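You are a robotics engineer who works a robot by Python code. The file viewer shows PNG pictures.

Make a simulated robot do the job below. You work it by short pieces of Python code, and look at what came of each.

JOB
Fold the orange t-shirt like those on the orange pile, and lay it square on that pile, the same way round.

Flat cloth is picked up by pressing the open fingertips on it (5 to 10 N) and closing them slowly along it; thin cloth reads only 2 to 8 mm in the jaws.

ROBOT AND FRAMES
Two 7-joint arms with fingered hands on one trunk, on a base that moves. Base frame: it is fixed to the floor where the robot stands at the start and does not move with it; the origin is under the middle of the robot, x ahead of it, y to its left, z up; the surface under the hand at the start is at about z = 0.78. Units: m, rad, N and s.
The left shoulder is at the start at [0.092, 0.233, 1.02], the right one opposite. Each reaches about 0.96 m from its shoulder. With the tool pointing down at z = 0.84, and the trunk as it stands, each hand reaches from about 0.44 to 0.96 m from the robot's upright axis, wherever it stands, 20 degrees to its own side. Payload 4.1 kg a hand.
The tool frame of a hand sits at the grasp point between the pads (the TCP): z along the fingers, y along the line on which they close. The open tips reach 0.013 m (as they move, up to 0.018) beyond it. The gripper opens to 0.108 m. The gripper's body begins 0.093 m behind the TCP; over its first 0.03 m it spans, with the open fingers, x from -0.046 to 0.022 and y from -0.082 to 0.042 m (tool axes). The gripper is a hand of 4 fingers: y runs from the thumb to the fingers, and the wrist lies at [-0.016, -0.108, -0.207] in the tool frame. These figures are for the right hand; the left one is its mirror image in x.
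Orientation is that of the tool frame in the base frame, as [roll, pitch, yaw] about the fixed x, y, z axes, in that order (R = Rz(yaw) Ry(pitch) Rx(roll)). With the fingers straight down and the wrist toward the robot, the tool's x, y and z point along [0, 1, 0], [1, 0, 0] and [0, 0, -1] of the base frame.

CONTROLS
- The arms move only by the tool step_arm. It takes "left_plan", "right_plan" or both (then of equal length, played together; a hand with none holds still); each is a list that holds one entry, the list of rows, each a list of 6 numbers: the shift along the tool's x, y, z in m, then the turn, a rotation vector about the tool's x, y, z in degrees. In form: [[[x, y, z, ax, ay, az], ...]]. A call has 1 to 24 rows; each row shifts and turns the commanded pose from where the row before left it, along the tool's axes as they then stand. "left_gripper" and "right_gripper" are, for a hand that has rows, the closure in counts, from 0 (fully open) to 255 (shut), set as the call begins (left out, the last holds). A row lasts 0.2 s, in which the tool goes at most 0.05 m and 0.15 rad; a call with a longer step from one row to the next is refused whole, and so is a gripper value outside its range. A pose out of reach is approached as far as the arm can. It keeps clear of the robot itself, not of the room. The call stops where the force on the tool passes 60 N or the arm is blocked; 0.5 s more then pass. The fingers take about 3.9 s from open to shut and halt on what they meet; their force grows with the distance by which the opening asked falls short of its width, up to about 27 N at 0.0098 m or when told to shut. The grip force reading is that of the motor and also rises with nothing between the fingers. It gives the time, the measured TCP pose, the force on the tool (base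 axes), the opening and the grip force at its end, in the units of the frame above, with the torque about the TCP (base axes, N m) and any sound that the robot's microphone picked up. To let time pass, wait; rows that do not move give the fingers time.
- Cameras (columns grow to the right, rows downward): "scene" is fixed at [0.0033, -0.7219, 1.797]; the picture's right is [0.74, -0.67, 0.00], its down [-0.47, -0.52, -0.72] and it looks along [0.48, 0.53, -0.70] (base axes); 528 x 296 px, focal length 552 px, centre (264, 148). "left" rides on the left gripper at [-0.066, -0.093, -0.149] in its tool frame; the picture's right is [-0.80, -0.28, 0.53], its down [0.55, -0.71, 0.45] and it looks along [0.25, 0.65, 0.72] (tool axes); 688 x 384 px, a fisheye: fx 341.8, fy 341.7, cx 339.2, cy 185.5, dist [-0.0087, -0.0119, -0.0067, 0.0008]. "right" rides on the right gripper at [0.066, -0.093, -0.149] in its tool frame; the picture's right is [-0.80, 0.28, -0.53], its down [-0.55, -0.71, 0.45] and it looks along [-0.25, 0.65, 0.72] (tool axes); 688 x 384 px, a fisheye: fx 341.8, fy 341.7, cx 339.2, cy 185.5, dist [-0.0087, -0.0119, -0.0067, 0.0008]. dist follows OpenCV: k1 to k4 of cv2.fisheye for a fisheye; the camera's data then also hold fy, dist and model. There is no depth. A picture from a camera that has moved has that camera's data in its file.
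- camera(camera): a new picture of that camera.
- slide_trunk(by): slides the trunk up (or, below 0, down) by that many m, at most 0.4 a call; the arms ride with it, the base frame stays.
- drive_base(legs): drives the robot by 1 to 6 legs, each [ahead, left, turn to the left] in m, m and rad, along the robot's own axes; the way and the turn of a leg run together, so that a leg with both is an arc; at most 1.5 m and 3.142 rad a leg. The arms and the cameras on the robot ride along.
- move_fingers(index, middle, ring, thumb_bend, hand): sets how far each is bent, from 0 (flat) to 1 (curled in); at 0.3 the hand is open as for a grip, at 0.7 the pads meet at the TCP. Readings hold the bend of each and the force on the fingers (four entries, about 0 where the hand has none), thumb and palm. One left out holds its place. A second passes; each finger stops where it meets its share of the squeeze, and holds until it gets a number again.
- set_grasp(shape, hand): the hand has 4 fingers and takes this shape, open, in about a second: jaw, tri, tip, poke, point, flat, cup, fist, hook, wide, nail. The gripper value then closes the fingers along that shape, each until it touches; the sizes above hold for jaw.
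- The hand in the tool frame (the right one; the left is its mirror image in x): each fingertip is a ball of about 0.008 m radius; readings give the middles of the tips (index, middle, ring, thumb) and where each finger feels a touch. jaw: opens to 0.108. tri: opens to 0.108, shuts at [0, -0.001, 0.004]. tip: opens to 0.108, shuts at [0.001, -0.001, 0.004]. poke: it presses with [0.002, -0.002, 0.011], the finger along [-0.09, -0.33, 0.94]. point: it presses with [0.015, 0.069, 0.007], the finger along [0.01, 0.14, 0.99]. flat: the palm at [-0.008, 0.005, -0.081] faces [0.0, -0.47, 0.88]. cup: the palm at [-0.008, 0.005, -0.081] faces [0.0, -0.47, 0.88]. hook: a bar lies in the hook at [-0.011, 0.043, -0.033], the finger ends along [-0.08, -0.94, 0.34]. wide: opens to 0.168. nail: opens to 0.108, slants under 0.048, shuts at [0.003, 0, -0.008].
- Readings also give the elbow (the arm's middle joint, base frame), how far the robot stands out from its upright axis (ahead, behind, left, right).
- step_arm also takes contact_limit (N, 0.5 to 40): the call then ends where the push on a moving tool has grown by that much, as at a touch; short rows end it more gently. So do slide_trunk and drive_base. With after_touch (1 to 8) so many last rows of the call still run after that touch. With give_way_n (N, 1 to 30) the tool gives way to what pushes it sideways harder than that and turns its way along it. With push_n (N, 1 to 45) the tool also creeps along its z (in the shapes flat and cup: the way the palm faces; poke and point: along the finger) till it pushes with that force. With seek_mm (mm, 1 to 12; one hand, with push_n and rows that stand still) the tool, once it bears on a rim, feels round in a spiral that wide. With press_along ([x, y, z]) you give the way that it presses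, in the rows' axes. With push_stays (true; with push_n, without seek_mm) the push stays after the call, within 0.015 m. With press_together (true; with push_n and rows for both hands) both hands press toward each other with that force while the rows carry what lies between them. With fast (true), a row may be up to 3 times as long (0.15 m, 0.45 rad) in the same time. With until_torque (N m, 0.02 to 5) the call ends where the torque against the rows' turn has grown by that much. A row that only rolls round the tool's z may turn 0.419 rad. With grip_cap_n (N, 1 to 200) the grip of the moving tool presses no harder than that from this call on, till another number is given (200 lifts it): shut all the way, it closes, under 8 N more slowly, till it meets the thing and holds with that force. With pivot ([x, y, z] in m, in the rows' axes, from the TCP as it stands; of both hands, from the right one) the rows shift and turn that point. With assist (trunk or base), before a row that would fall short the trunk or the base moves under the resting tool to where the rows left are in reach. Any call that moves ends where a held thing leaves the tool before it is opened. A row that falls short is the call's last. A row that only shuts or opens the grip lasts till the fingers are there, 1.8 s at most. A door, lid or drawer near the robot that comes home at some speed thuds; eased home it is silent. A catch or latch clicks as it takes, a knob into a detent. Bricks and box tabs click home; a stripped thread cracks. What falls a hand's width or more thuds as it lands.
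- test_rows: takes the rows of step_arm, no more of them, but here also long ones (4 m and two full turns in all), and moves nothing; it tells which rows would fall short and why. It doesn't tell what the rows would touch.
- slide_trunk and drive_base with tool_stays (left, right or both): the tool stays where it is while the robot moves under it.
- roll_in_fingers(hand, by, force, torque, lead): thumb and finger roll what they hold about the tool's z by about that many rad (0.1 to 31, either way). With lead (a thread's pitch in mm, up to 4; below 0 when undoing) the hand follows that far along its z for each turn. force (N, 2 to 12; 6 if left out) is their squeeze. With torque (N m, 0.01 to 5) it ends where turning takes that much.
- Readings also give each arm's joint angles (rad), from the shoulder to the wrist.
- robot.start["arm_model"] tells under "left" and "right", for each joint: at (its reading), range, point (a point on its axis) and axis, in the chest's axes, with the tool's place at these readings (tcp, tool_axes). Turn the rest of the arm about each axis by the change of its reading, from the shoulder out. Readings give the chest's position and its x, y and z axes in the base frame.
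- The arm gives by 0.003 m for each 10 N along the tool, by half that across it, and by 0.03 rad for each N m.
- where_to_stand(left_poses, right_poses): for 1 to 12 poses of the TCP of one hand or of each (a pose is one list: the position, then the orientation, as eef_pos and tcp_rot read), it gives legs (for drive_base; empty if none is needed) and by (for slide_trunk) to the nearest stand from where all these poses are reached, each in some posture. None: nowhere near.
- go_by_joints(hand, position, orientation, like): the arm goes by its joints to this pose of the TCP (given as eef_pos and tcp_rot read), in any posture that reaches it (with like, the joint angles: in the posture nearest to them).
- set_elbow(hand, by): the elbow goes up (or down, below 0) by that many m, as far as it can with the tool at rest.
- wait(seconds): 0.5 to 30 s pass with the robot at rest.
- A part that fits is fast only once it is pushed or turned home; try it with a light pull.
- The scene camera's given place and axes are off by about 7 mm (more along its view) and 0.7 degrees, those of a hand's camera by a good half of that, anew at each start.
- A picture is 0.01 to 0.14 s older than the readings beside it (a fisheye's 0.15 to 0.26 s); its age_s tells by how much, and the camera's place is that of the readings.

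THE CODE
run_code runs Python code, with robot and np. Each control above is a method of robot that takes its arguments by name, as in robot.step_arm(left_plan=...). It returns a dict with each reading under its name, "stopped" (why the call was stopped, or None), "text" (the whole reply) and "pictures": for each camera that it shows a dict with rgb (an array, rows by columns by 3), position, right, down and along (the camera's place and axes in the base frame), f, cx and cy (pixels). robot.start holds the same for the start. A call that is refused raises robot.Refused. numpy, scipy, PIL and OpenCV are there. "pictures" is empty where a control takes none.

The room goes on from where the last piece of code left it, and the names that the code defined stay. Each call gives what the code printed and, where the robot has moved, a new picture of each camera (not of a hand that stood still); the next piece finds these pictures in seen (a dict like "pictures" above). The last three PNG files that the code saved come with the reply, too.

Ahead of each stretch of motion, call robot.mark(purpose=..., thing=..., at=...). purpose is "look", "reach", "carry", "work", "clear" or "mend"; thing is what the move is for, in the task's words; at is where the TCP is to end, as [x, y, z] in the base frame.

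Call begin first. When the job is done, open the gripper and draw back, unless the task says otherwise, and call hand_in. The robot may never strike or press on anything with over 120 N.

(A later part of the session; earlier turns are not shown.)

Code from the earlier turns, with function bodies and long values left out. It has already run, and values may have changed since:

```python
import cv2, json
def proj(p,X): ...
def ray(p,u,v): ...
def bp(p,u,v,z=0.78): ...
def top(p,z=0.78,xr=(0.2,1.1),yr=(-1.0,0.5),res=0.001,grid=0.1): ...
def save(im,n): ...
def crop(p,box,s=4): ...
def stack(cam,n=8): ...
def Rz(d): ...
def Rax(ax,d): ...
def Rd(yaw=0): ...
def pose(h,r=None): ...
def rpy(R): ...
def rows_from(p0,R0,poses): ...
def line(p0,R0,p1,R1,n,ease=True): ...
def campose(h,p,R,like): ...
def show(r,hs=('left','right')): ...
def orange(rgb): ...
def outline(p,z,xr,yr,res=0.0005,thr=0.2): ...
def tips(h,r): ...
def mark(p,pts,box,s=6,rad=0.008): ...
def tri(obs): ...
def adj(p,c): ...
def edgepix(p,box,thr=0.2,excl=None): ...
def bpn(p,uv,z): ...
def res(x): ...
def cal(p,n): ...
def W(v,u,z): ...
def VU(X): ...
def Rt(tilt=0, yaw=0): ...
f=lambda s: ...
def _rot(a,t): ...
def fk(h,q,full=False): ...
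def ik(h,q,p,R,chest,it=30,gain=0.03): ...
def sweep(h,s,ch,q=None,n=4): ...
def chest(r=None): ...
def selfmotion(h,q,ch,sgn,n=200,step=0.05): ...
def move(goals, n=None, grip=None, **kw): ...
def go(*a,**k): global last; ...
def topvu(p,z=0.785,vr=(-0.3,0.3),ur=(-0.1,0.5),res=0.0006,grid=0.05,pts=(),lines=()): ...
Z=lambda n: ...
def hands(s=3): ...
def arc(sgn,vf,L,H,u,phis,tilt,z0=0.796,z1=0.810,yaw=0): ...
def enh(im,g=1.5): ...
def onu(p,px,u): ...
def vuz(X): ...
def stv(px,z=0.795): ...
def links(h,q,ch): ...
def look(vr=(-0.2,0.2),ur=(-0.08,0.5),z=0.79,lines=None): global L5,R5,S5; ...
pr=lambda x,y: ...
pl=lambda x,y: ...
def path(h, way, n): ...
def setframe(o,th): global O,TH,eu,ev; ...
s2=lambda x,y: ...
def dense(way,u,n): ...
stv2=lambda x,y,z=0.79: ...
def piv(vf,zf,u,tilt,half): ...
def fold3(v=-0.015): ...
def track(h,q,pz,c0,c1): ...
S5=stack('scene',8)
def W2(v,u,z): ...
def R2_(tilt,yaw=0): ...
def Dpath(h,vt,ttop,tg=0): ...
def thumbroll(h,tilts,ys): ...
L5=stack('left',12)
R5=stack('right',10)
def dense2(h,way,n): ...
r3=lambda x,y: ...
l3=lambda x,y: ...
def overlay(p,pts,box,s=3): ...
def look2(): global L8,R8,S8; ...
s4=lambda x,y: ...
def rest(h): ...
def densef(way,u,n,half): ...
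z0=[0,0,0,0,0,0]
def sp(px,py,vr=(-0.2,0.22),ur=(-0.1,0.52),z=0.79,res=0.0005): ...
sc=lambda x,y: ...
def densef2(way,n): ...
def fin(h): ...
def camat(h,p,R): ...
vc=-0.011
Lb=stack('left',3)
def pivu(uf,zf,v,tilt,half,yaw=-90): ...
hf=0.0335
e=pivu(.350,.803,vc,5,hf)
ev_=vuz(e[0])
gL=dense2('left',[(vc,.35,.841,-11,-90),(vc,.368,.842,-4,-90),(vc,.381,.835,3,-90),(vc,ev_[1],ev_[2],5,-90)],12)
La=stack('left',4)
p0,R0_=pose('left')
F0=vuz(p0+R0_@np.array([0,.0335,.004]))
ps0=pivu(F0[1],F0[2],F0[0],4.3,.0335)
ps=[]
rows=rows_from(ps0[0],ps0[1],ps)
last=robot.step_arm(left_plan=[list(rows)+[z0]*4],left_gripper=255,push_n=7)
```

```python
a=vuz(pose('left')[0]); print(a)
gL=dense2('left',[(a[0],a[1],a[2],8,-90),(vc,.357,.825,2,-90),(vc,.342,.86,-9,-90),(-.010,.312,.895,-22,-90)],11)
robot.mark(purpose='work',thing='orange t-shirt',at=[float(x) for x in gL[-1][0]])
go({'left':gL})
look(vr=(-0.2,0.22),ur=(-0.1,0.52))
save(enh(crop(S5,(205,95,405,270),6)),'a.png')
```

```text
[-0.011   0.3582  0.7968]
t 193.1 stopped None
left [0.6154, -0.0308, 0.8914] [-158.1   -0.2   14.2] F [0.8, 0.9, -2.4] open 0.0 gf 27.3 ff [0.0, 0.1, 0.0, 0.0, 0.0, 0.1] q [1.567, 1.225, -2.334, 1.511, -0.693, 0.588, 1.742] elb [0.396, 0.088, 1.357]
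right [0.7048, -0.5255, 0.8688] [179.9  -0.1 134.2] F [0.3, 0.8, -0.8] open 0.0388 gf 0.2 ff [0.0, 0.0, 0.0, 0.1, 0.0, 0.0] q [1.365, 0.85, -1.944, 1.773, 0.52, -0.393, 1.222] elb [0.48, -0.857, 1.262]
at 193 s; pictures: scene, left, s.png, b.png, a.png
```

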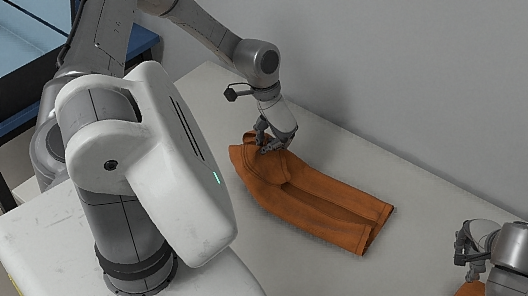

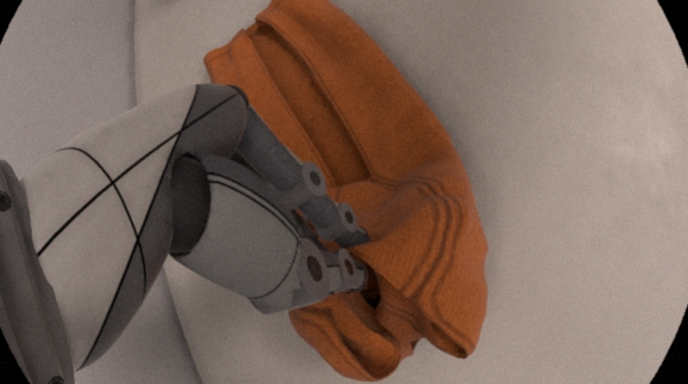

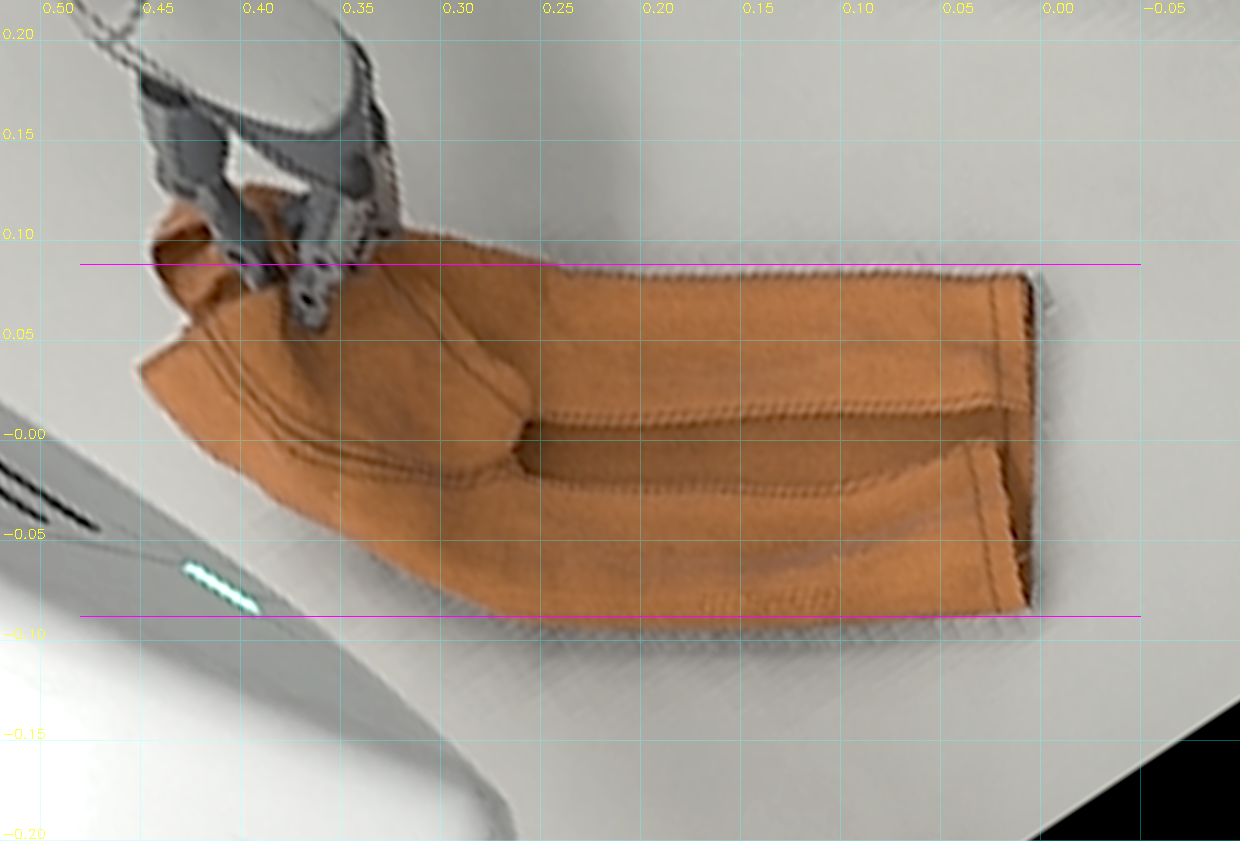

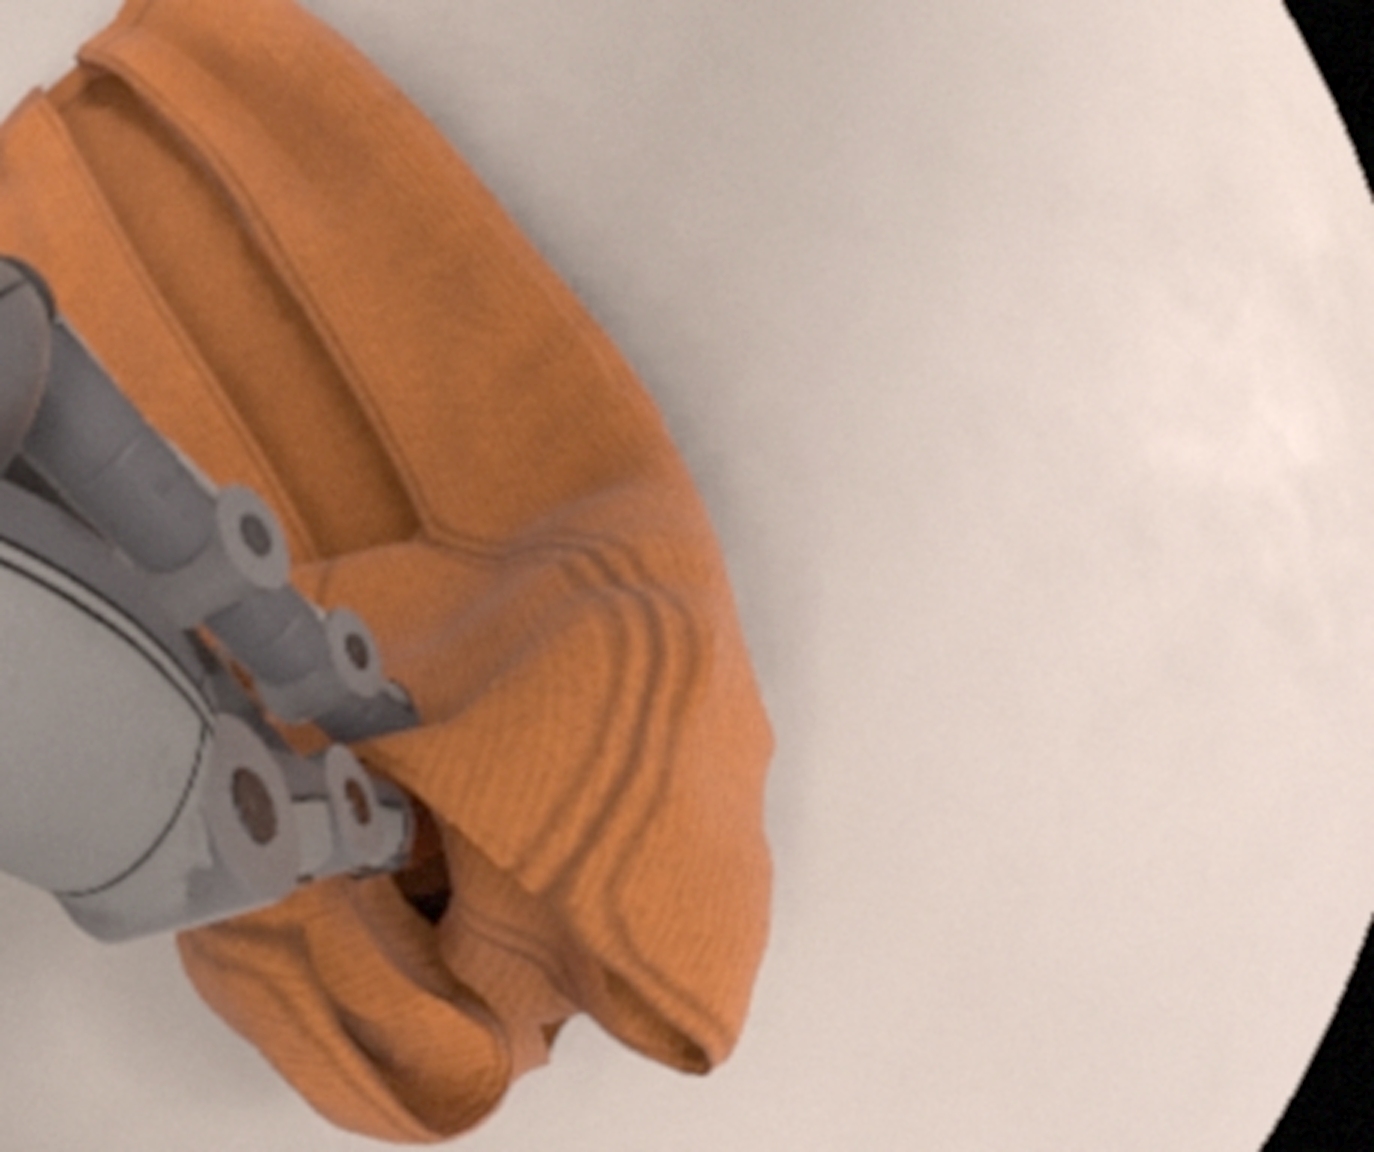

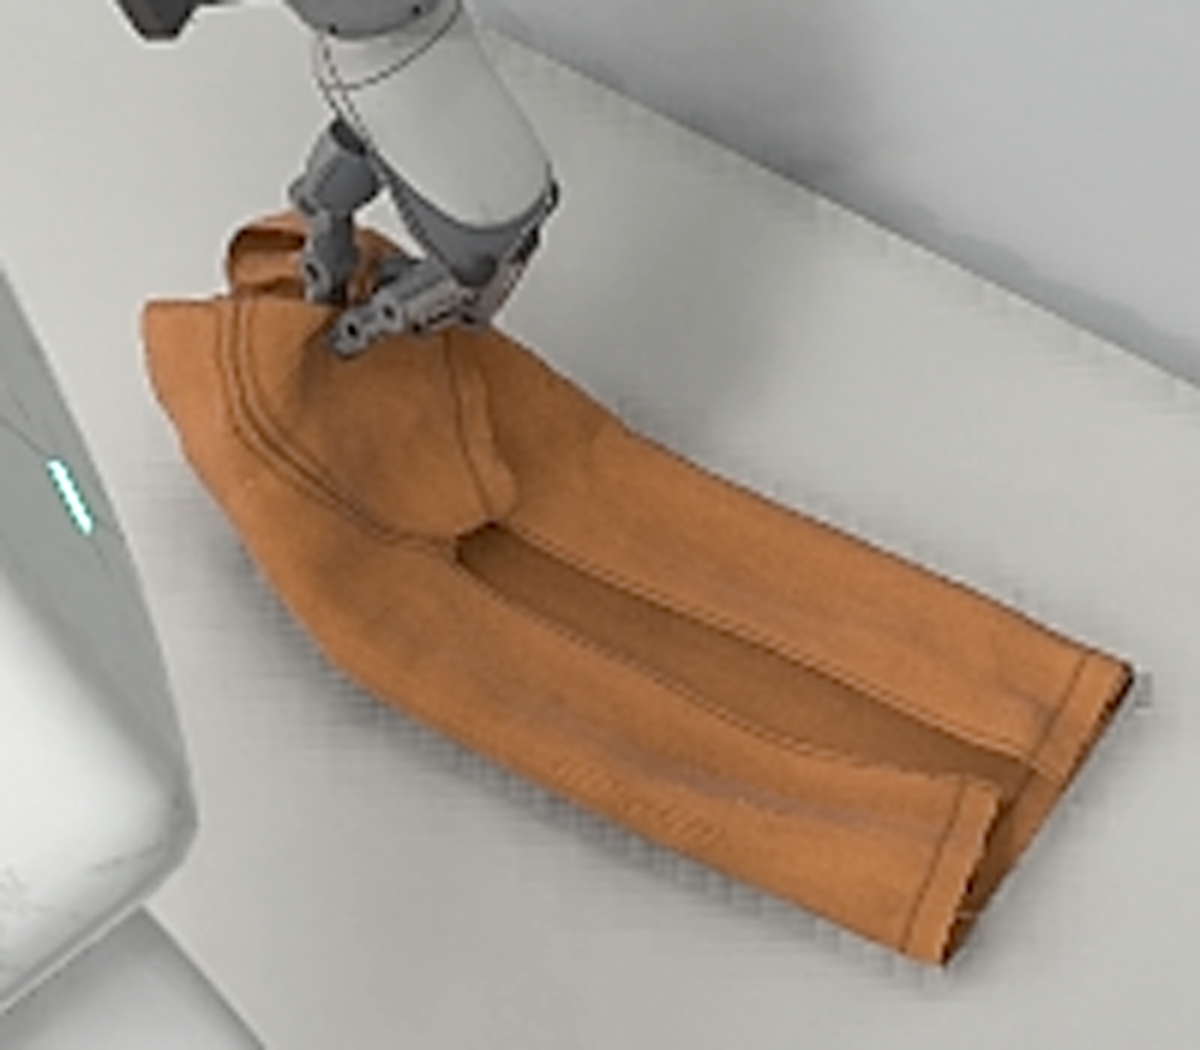

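```python
a=vuz(pose('left')[0]); print(a)
gL=dense2('left',[(a[0],a[1],a[2],-22,-90),(-.010,.268,.922,-33,-90),(-.009,.218,.931,-43,-90),(-.009,.165,.918,-52,-90),(-.008,.122,.888,-58,-90)],14)
t=robot.test_rows(**move({'left':gL}))['text']; print(t[:200])
if t.startswith('every row'):
    robot.mark(purpose='work',thing='orange t-shirt',at=[float(x) for x in gL[-1][0]])
    go({'left':gL})
    look(vr=(-0.2,0.22),ur=(-0.1,0.42))
    save(np.hstack([enh(crop(S5,(245,115,425,270),5)),cv2.resize(enh(crop(R5,(60,0,320,150),3)),(900,520))[np.clip(np.arange(775),0,519)]]),'a.png')
```

```text
[-0.0102  0.3112  0.8914]
every row is in reach
left fingertips at the last pose, as now bent (base frame): [[0.653, -0.213, 0.884], [0.676, -0.208, 0.883], [0.689, -0.206, 0.889], [0.66, -0.203, 0.897]]
t 197.3 stopped None
left [0.6628, -0.2131, 0.8876] [-121.9   -0.1   14. ] F [0.5, 2.0, -1.8] open 0.0 gf 27.3 ff [0.0, 0.0, 0.0, 0.1, 0.0, 0.1] q [1.63, 0.51, -2.217, 1.141, -1.196, 1.129, 2.606] elb [0.528, -0.147, 1.314]
right [0.7048, -0.5264, 0.8689] [179.8  -0.1 134.2] F [0.3, 0.3, -0.7] open 0.0388 gf 0.0 ff [0.0, 0.1, 0.0, 0.1, 0.0, 0.0] q [1.363, 0.852, -1.943, 1.775, 0.517, -0.394, 1.223] elb [0.48, -0.857, 1.262]
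at 197 s; pictures: scene, left, s.png, b.png, a.png
```

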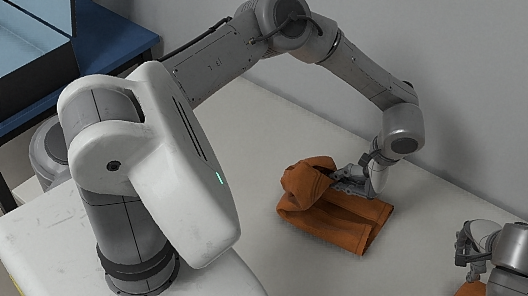

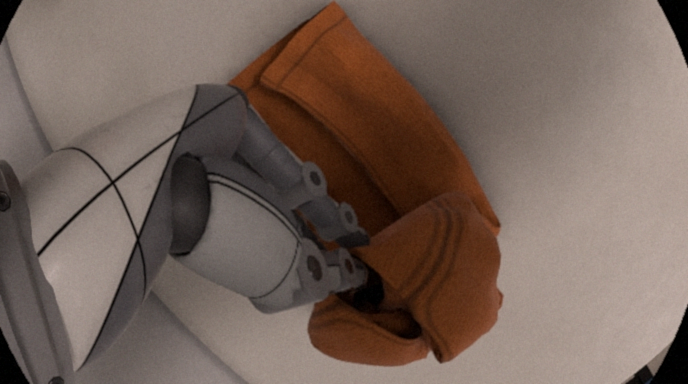

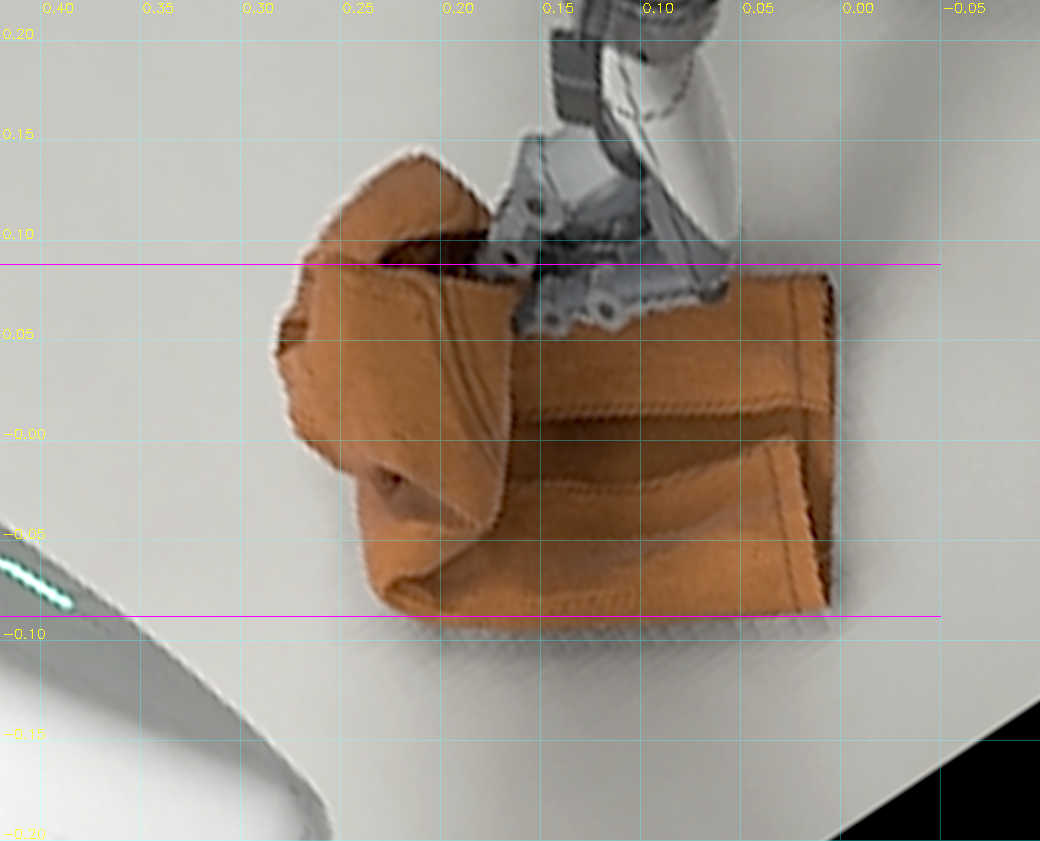

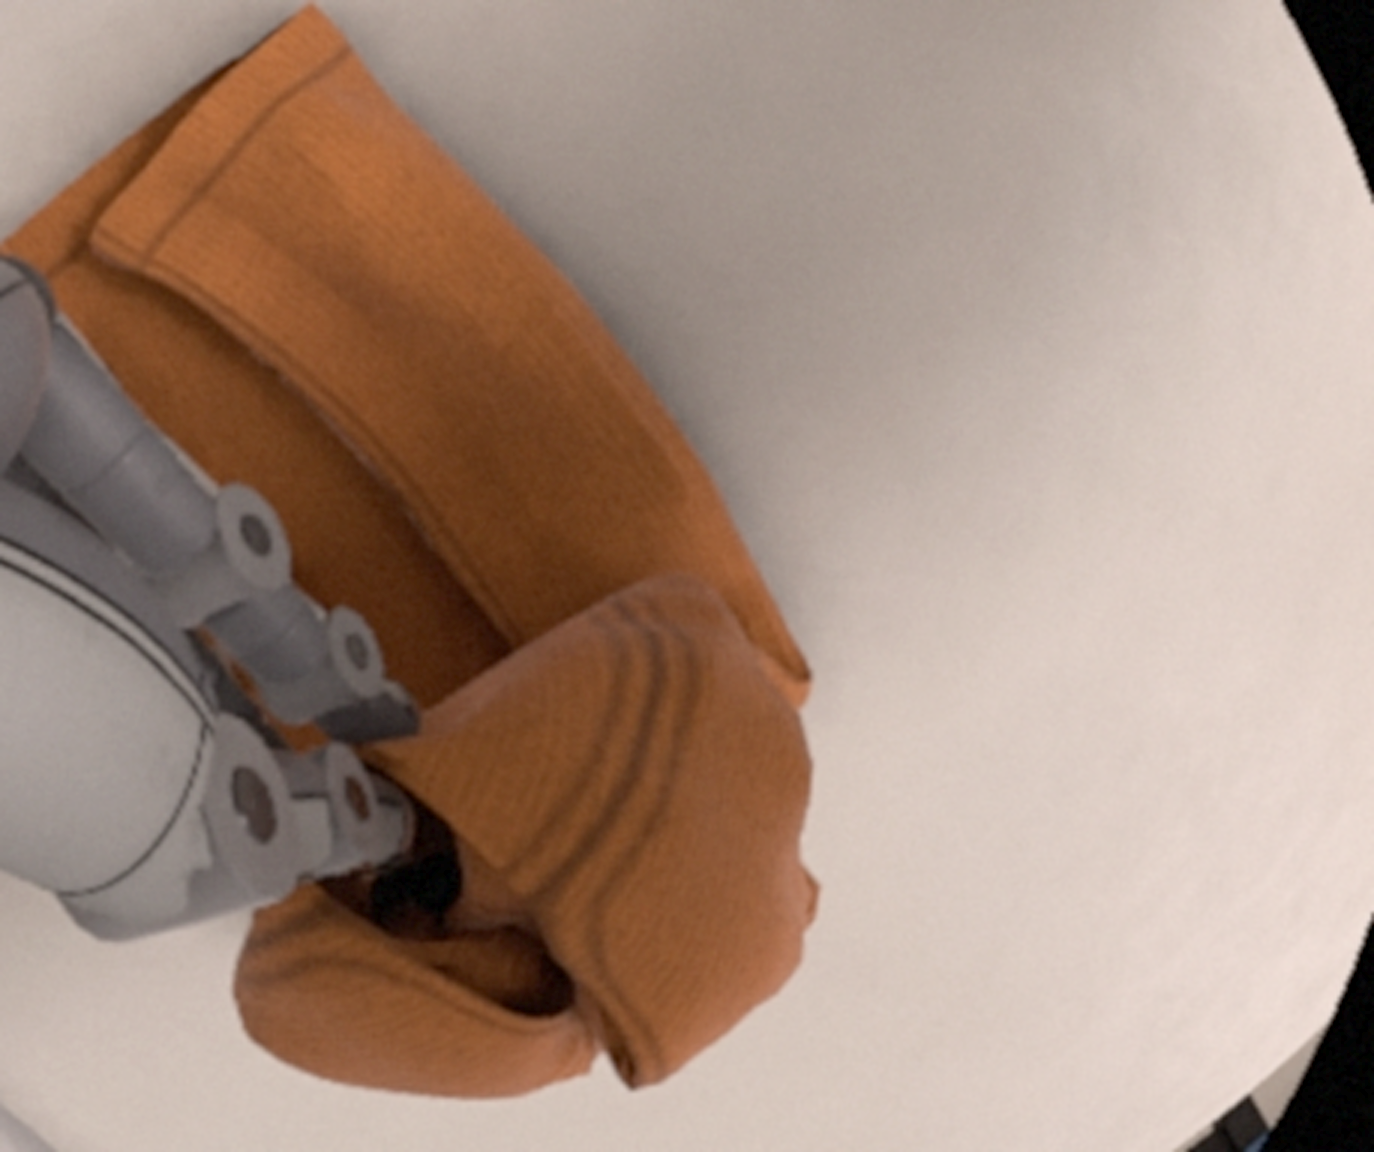

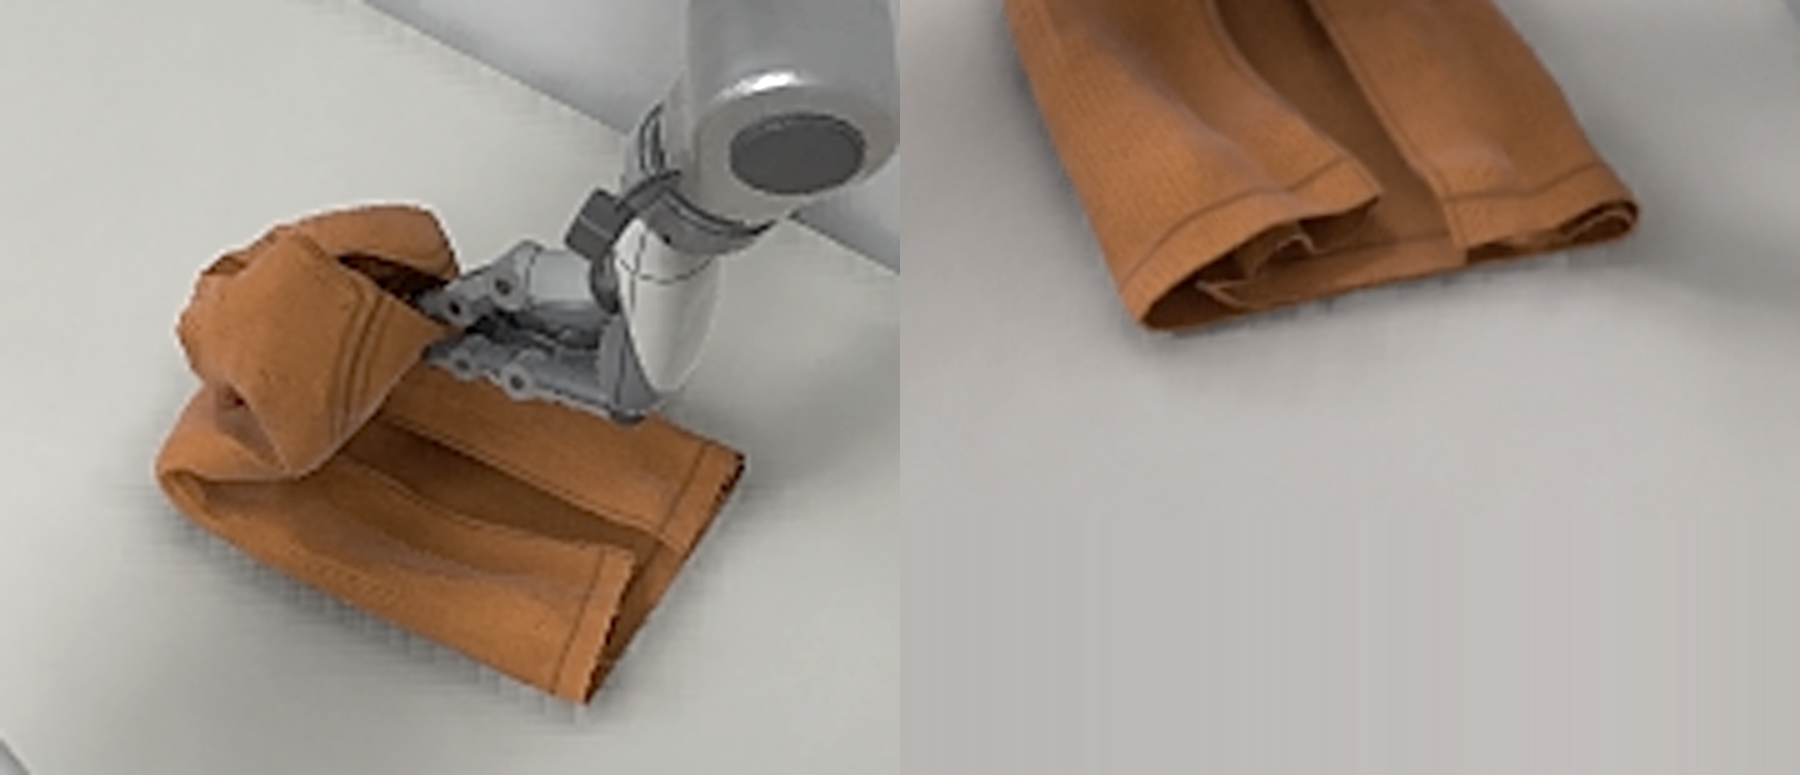

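```python
a=vuz(pose('left')[0]); print(a)
gL=dense2('left',[(a[0],a[1],a[2],-58,-90),(-.008,.094,.868,-59,-90),(-.008,.070,.846,-60,-90)],7)
t=robot.test_rows(**move({'left':gL}))['text']; print(t[:200])
def look3(vr=(-0.2,0.22),ur=(-0.1,0.32),z=0.80):
    global S5,L5,R5
    S5=stack('scene',8); L5=stack('left',5); R5=stack('right',5)
    A=enh(topvu(cal(S5,'scene'),z=z,vr=vr,ur=ur,res=0.0005)); B=enh(crop(S5,(265,140,415,275),6))
    B=cv2.resize(B,(int(B.shape[1]*A.shape[0]/B.shape[0]),A.shape[0])); save(np.hstack([A,B]),'s.png')
    save(enh(crop(R5,(0,0,450,384),3)),'a.png'); save(enh(crop(L5,(150,0,688,384),2.5)),'b.png')
if t.startswith('every row'):
    robot.mark(purpose='work',thing='orange t-shirt',at=[float(x) for x in gL[-1][0]])
    go({'left':gL})
    look3()
```

```text
[-0.009   0.1228  0.8876]
every row is in reach
left fingertips at the last pose, as now bent (base frame): [[0.667, -0.264, 0.842], [0.689, -0.259, 0.842], [0.702, -0.257, 0.847], [0.674, -0.254, 0.855]]
t 199.3 stopped None
left [0.6761, -0.2641, 0.846] [-119.8    0.4   13.9] F [1.9, 2.3, -0.4] open 0.0 gf 27.5 ff [0.1, 0.0, 0.0, 0.0, 0.0, 0.1] q [1.536, 0.321, -2.208, 0.883, -1.159, 1.201, 2.564] elb [0.53, -0.205, 1.256]
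right [0.7049, -0.5267, 0.8688] [179.8  -0.1 134.2] F [0.4, 0.7, -0.8] open 0.0388 gf 0.0 ff [0.1, 0.0, 0.0, 0.0, 0.0, 0.0] q [1.363, 0.852, -1.943, 1.775, 0.517, -0.394, 1.223] elb [0.48, -0.857, 1.262]
at 200 s; pictures: scene, left, s.png, a.png, b.png
```

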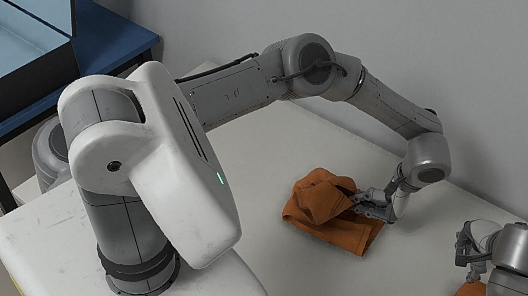

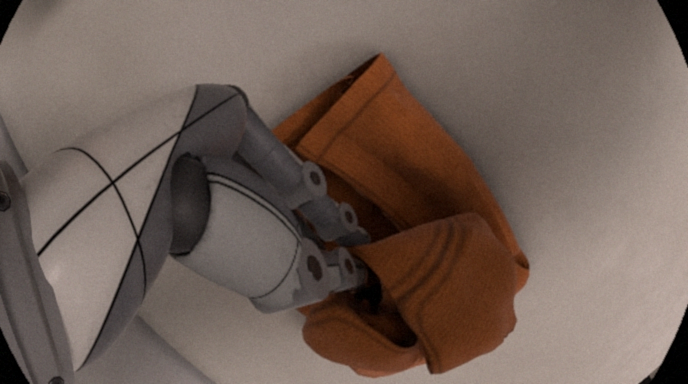

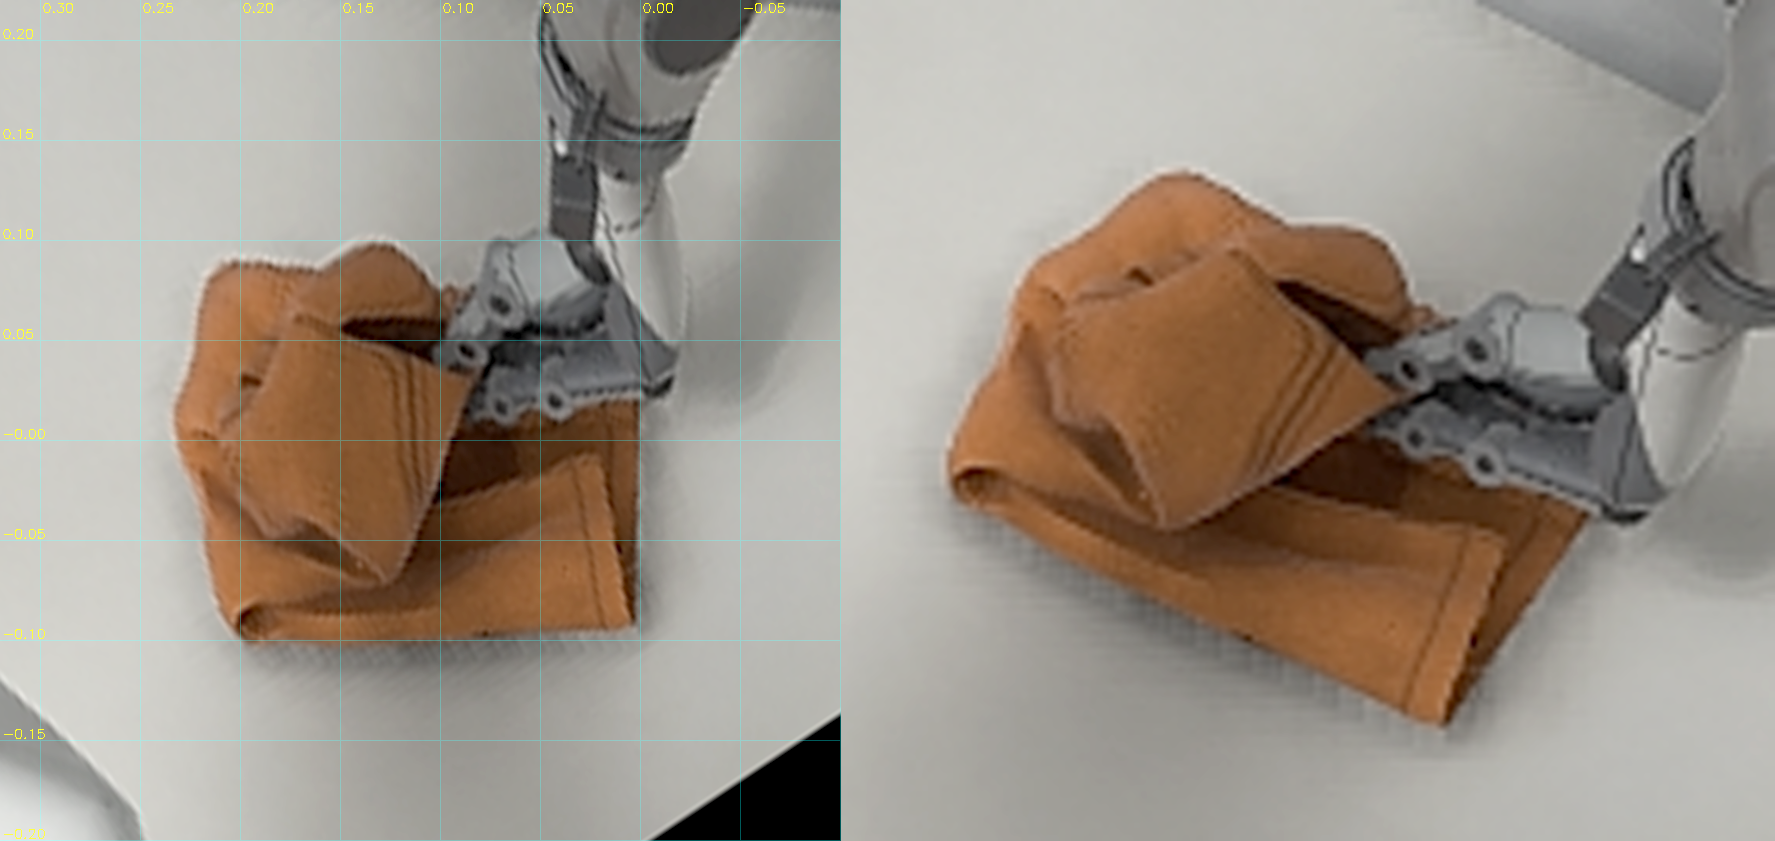

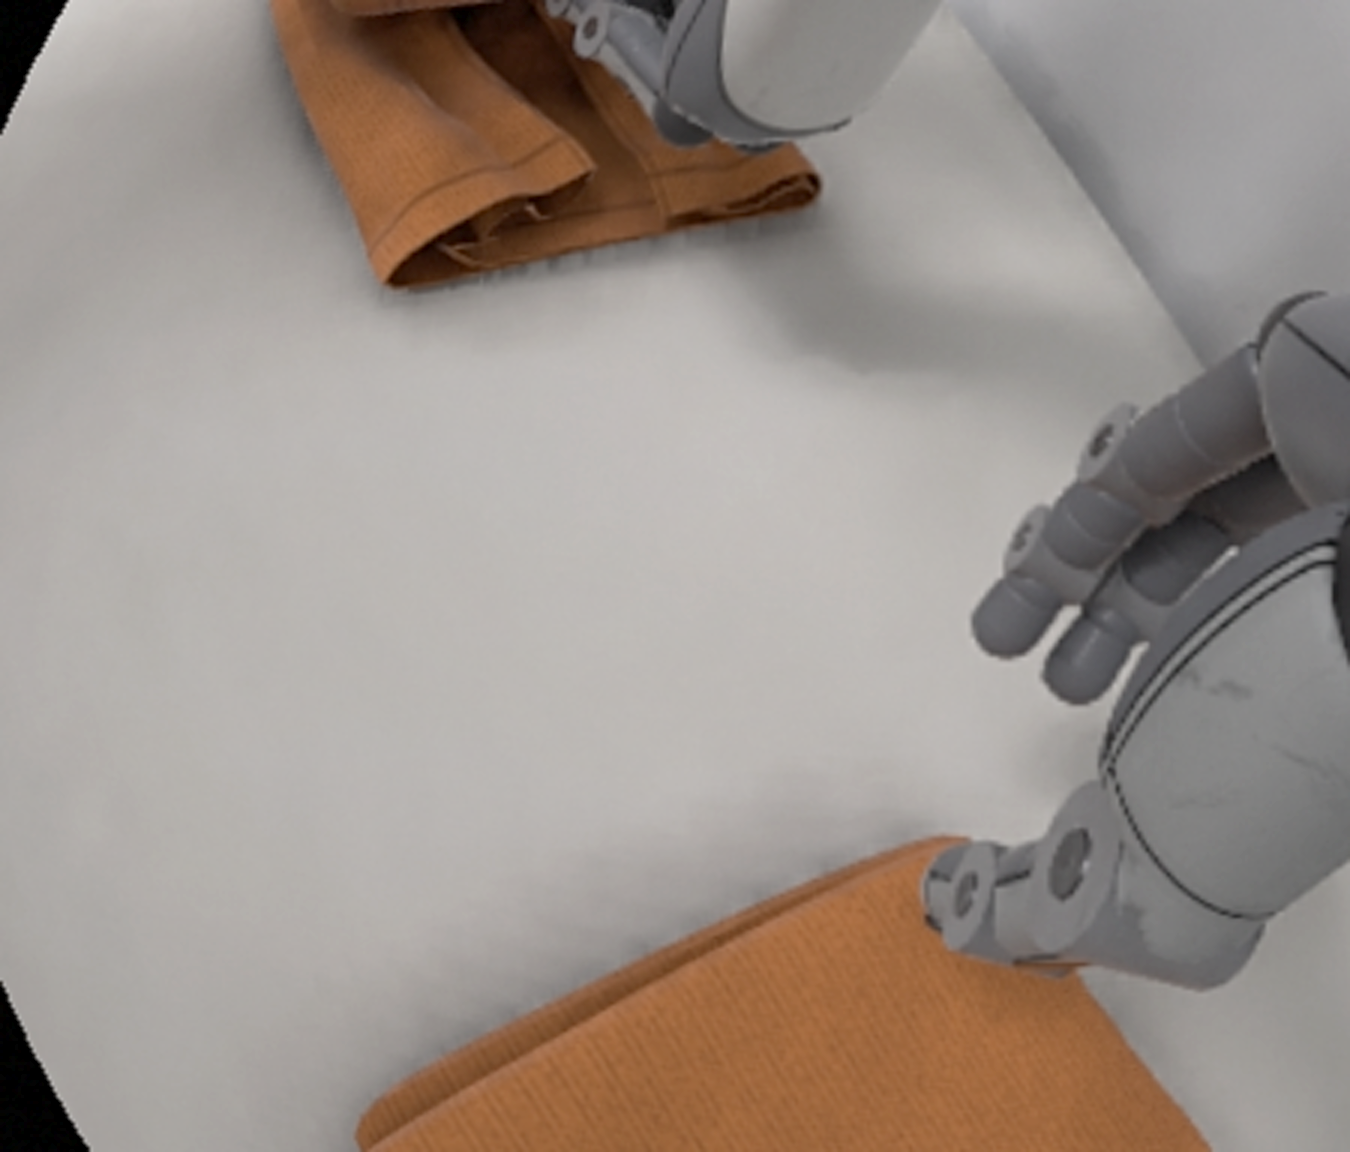

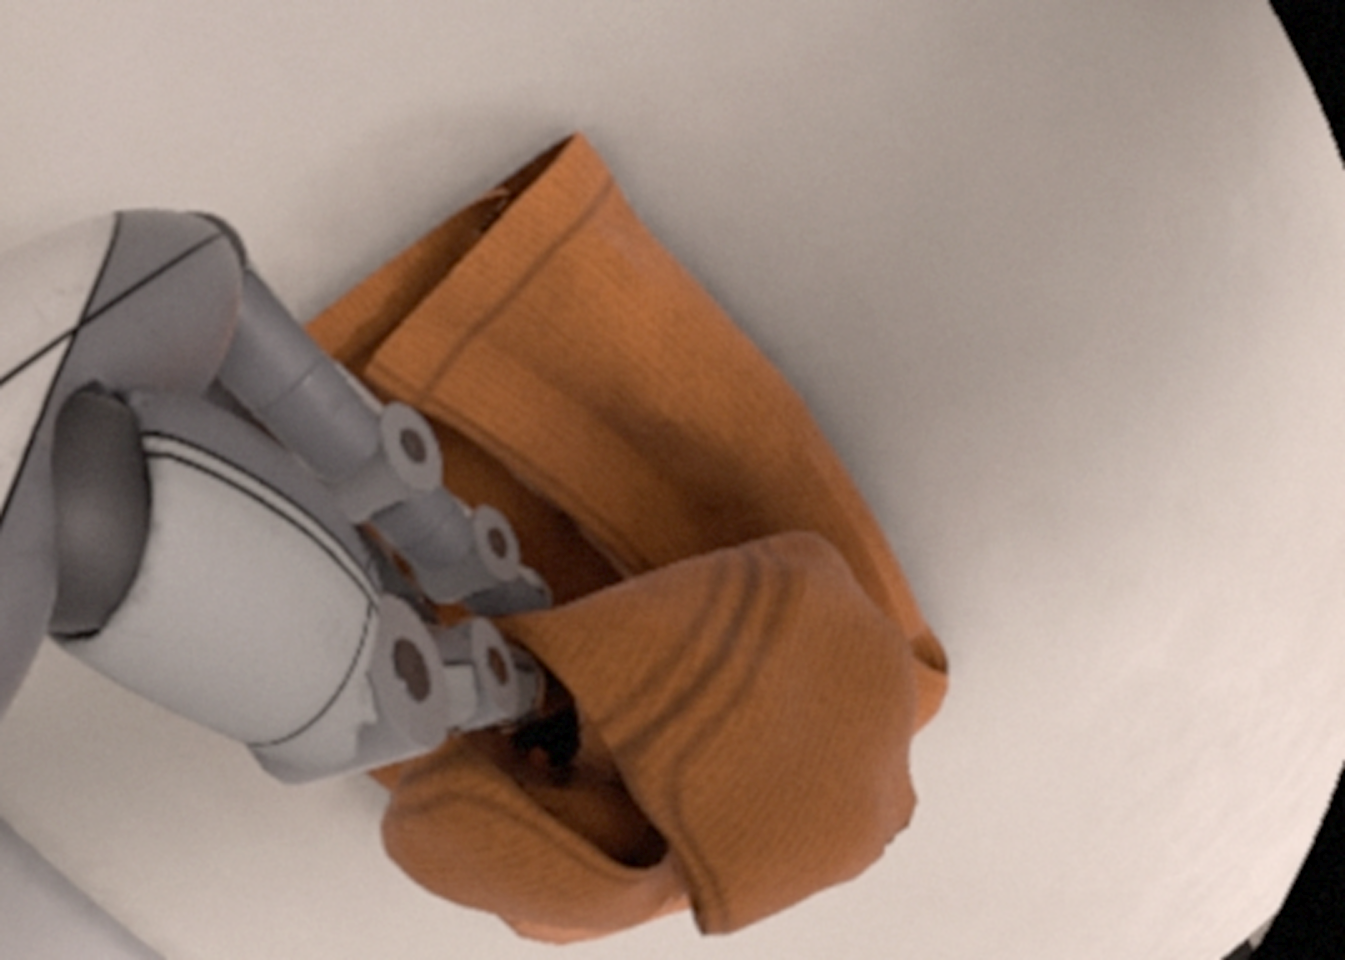

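```python
a=vuz(pose('left')[0]); print(a)
gL=dense2('left',[(a[0],a[1],a[2],-60,-90),(-.008,.068,.84,-59,-90),(-.008,.066,.835,-58,-90)],3)
robot.mark(purpose='work',thing='orange t-shirt',at=[float(x) for x in gL[-1][0]])
go({'left':gL})
robot.mark(purpose='clear',thing='orange t-shirt',at=[float(x) for x in gL[-1][0]])
last=robot.step_arm(left_plan=Z(1),left_gripper=195); show(last,('left',))
look3()
print([np.round(vuz(t),3) for t in tips('left',last)])
```

```text
[-0.0086  0.0701  0.846 ]
t 200.8 stopped None
left [0.6779, -0.2683, 0.8348] [-121.8   -0.2   14.7] F [1.8, 1.9, -0.2] open 0.0 gf 27.1 ff [0.1, 0.0, 0.0, 0.1, 0.0, 0.0] q [1.518, 0.323, -2.199, 0.874, -1.159, 1.166, 2.571] elb [0.529, -0.202, 1.25]
right [0.7049, -0.5267, 0.8688] [179.8  -0.1 134.2] F [0.3, 0.5, -0.9] open 0.0388 gf 0.1 ff [0.0, 0.1, 0.0, 0.0, 0.1, 0.1] q [1.363, 0.852, -1.943, 1.775, 0.517, -0.394, 1.223] elb [0.48, -0.857, 1.262]
t 201.9 stopped None
left [0.6778, -0.2681, 0.835] [-121.7   -0.2   14.7] F [1.9, 1.8, -0.1] open 0.0266 gf 0.1 ff [0.0, 0.0, 0.0, 0.0, 0.1, 0.0] q [1.518, 0.323, -2.199, 0.874, -1.159, 1.166, 2.571] elb [0.529, -0.203, 1.25]
[array([-0.016,  0.058,  0.815]), array([0.003, 0.058, 0.815]), array([0.019, 0.056, 0.816]), array([-0.007,  0.08 ,  0.852])]
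at 202 s; pictures: scene, left, s.png, a.png, b.png
```

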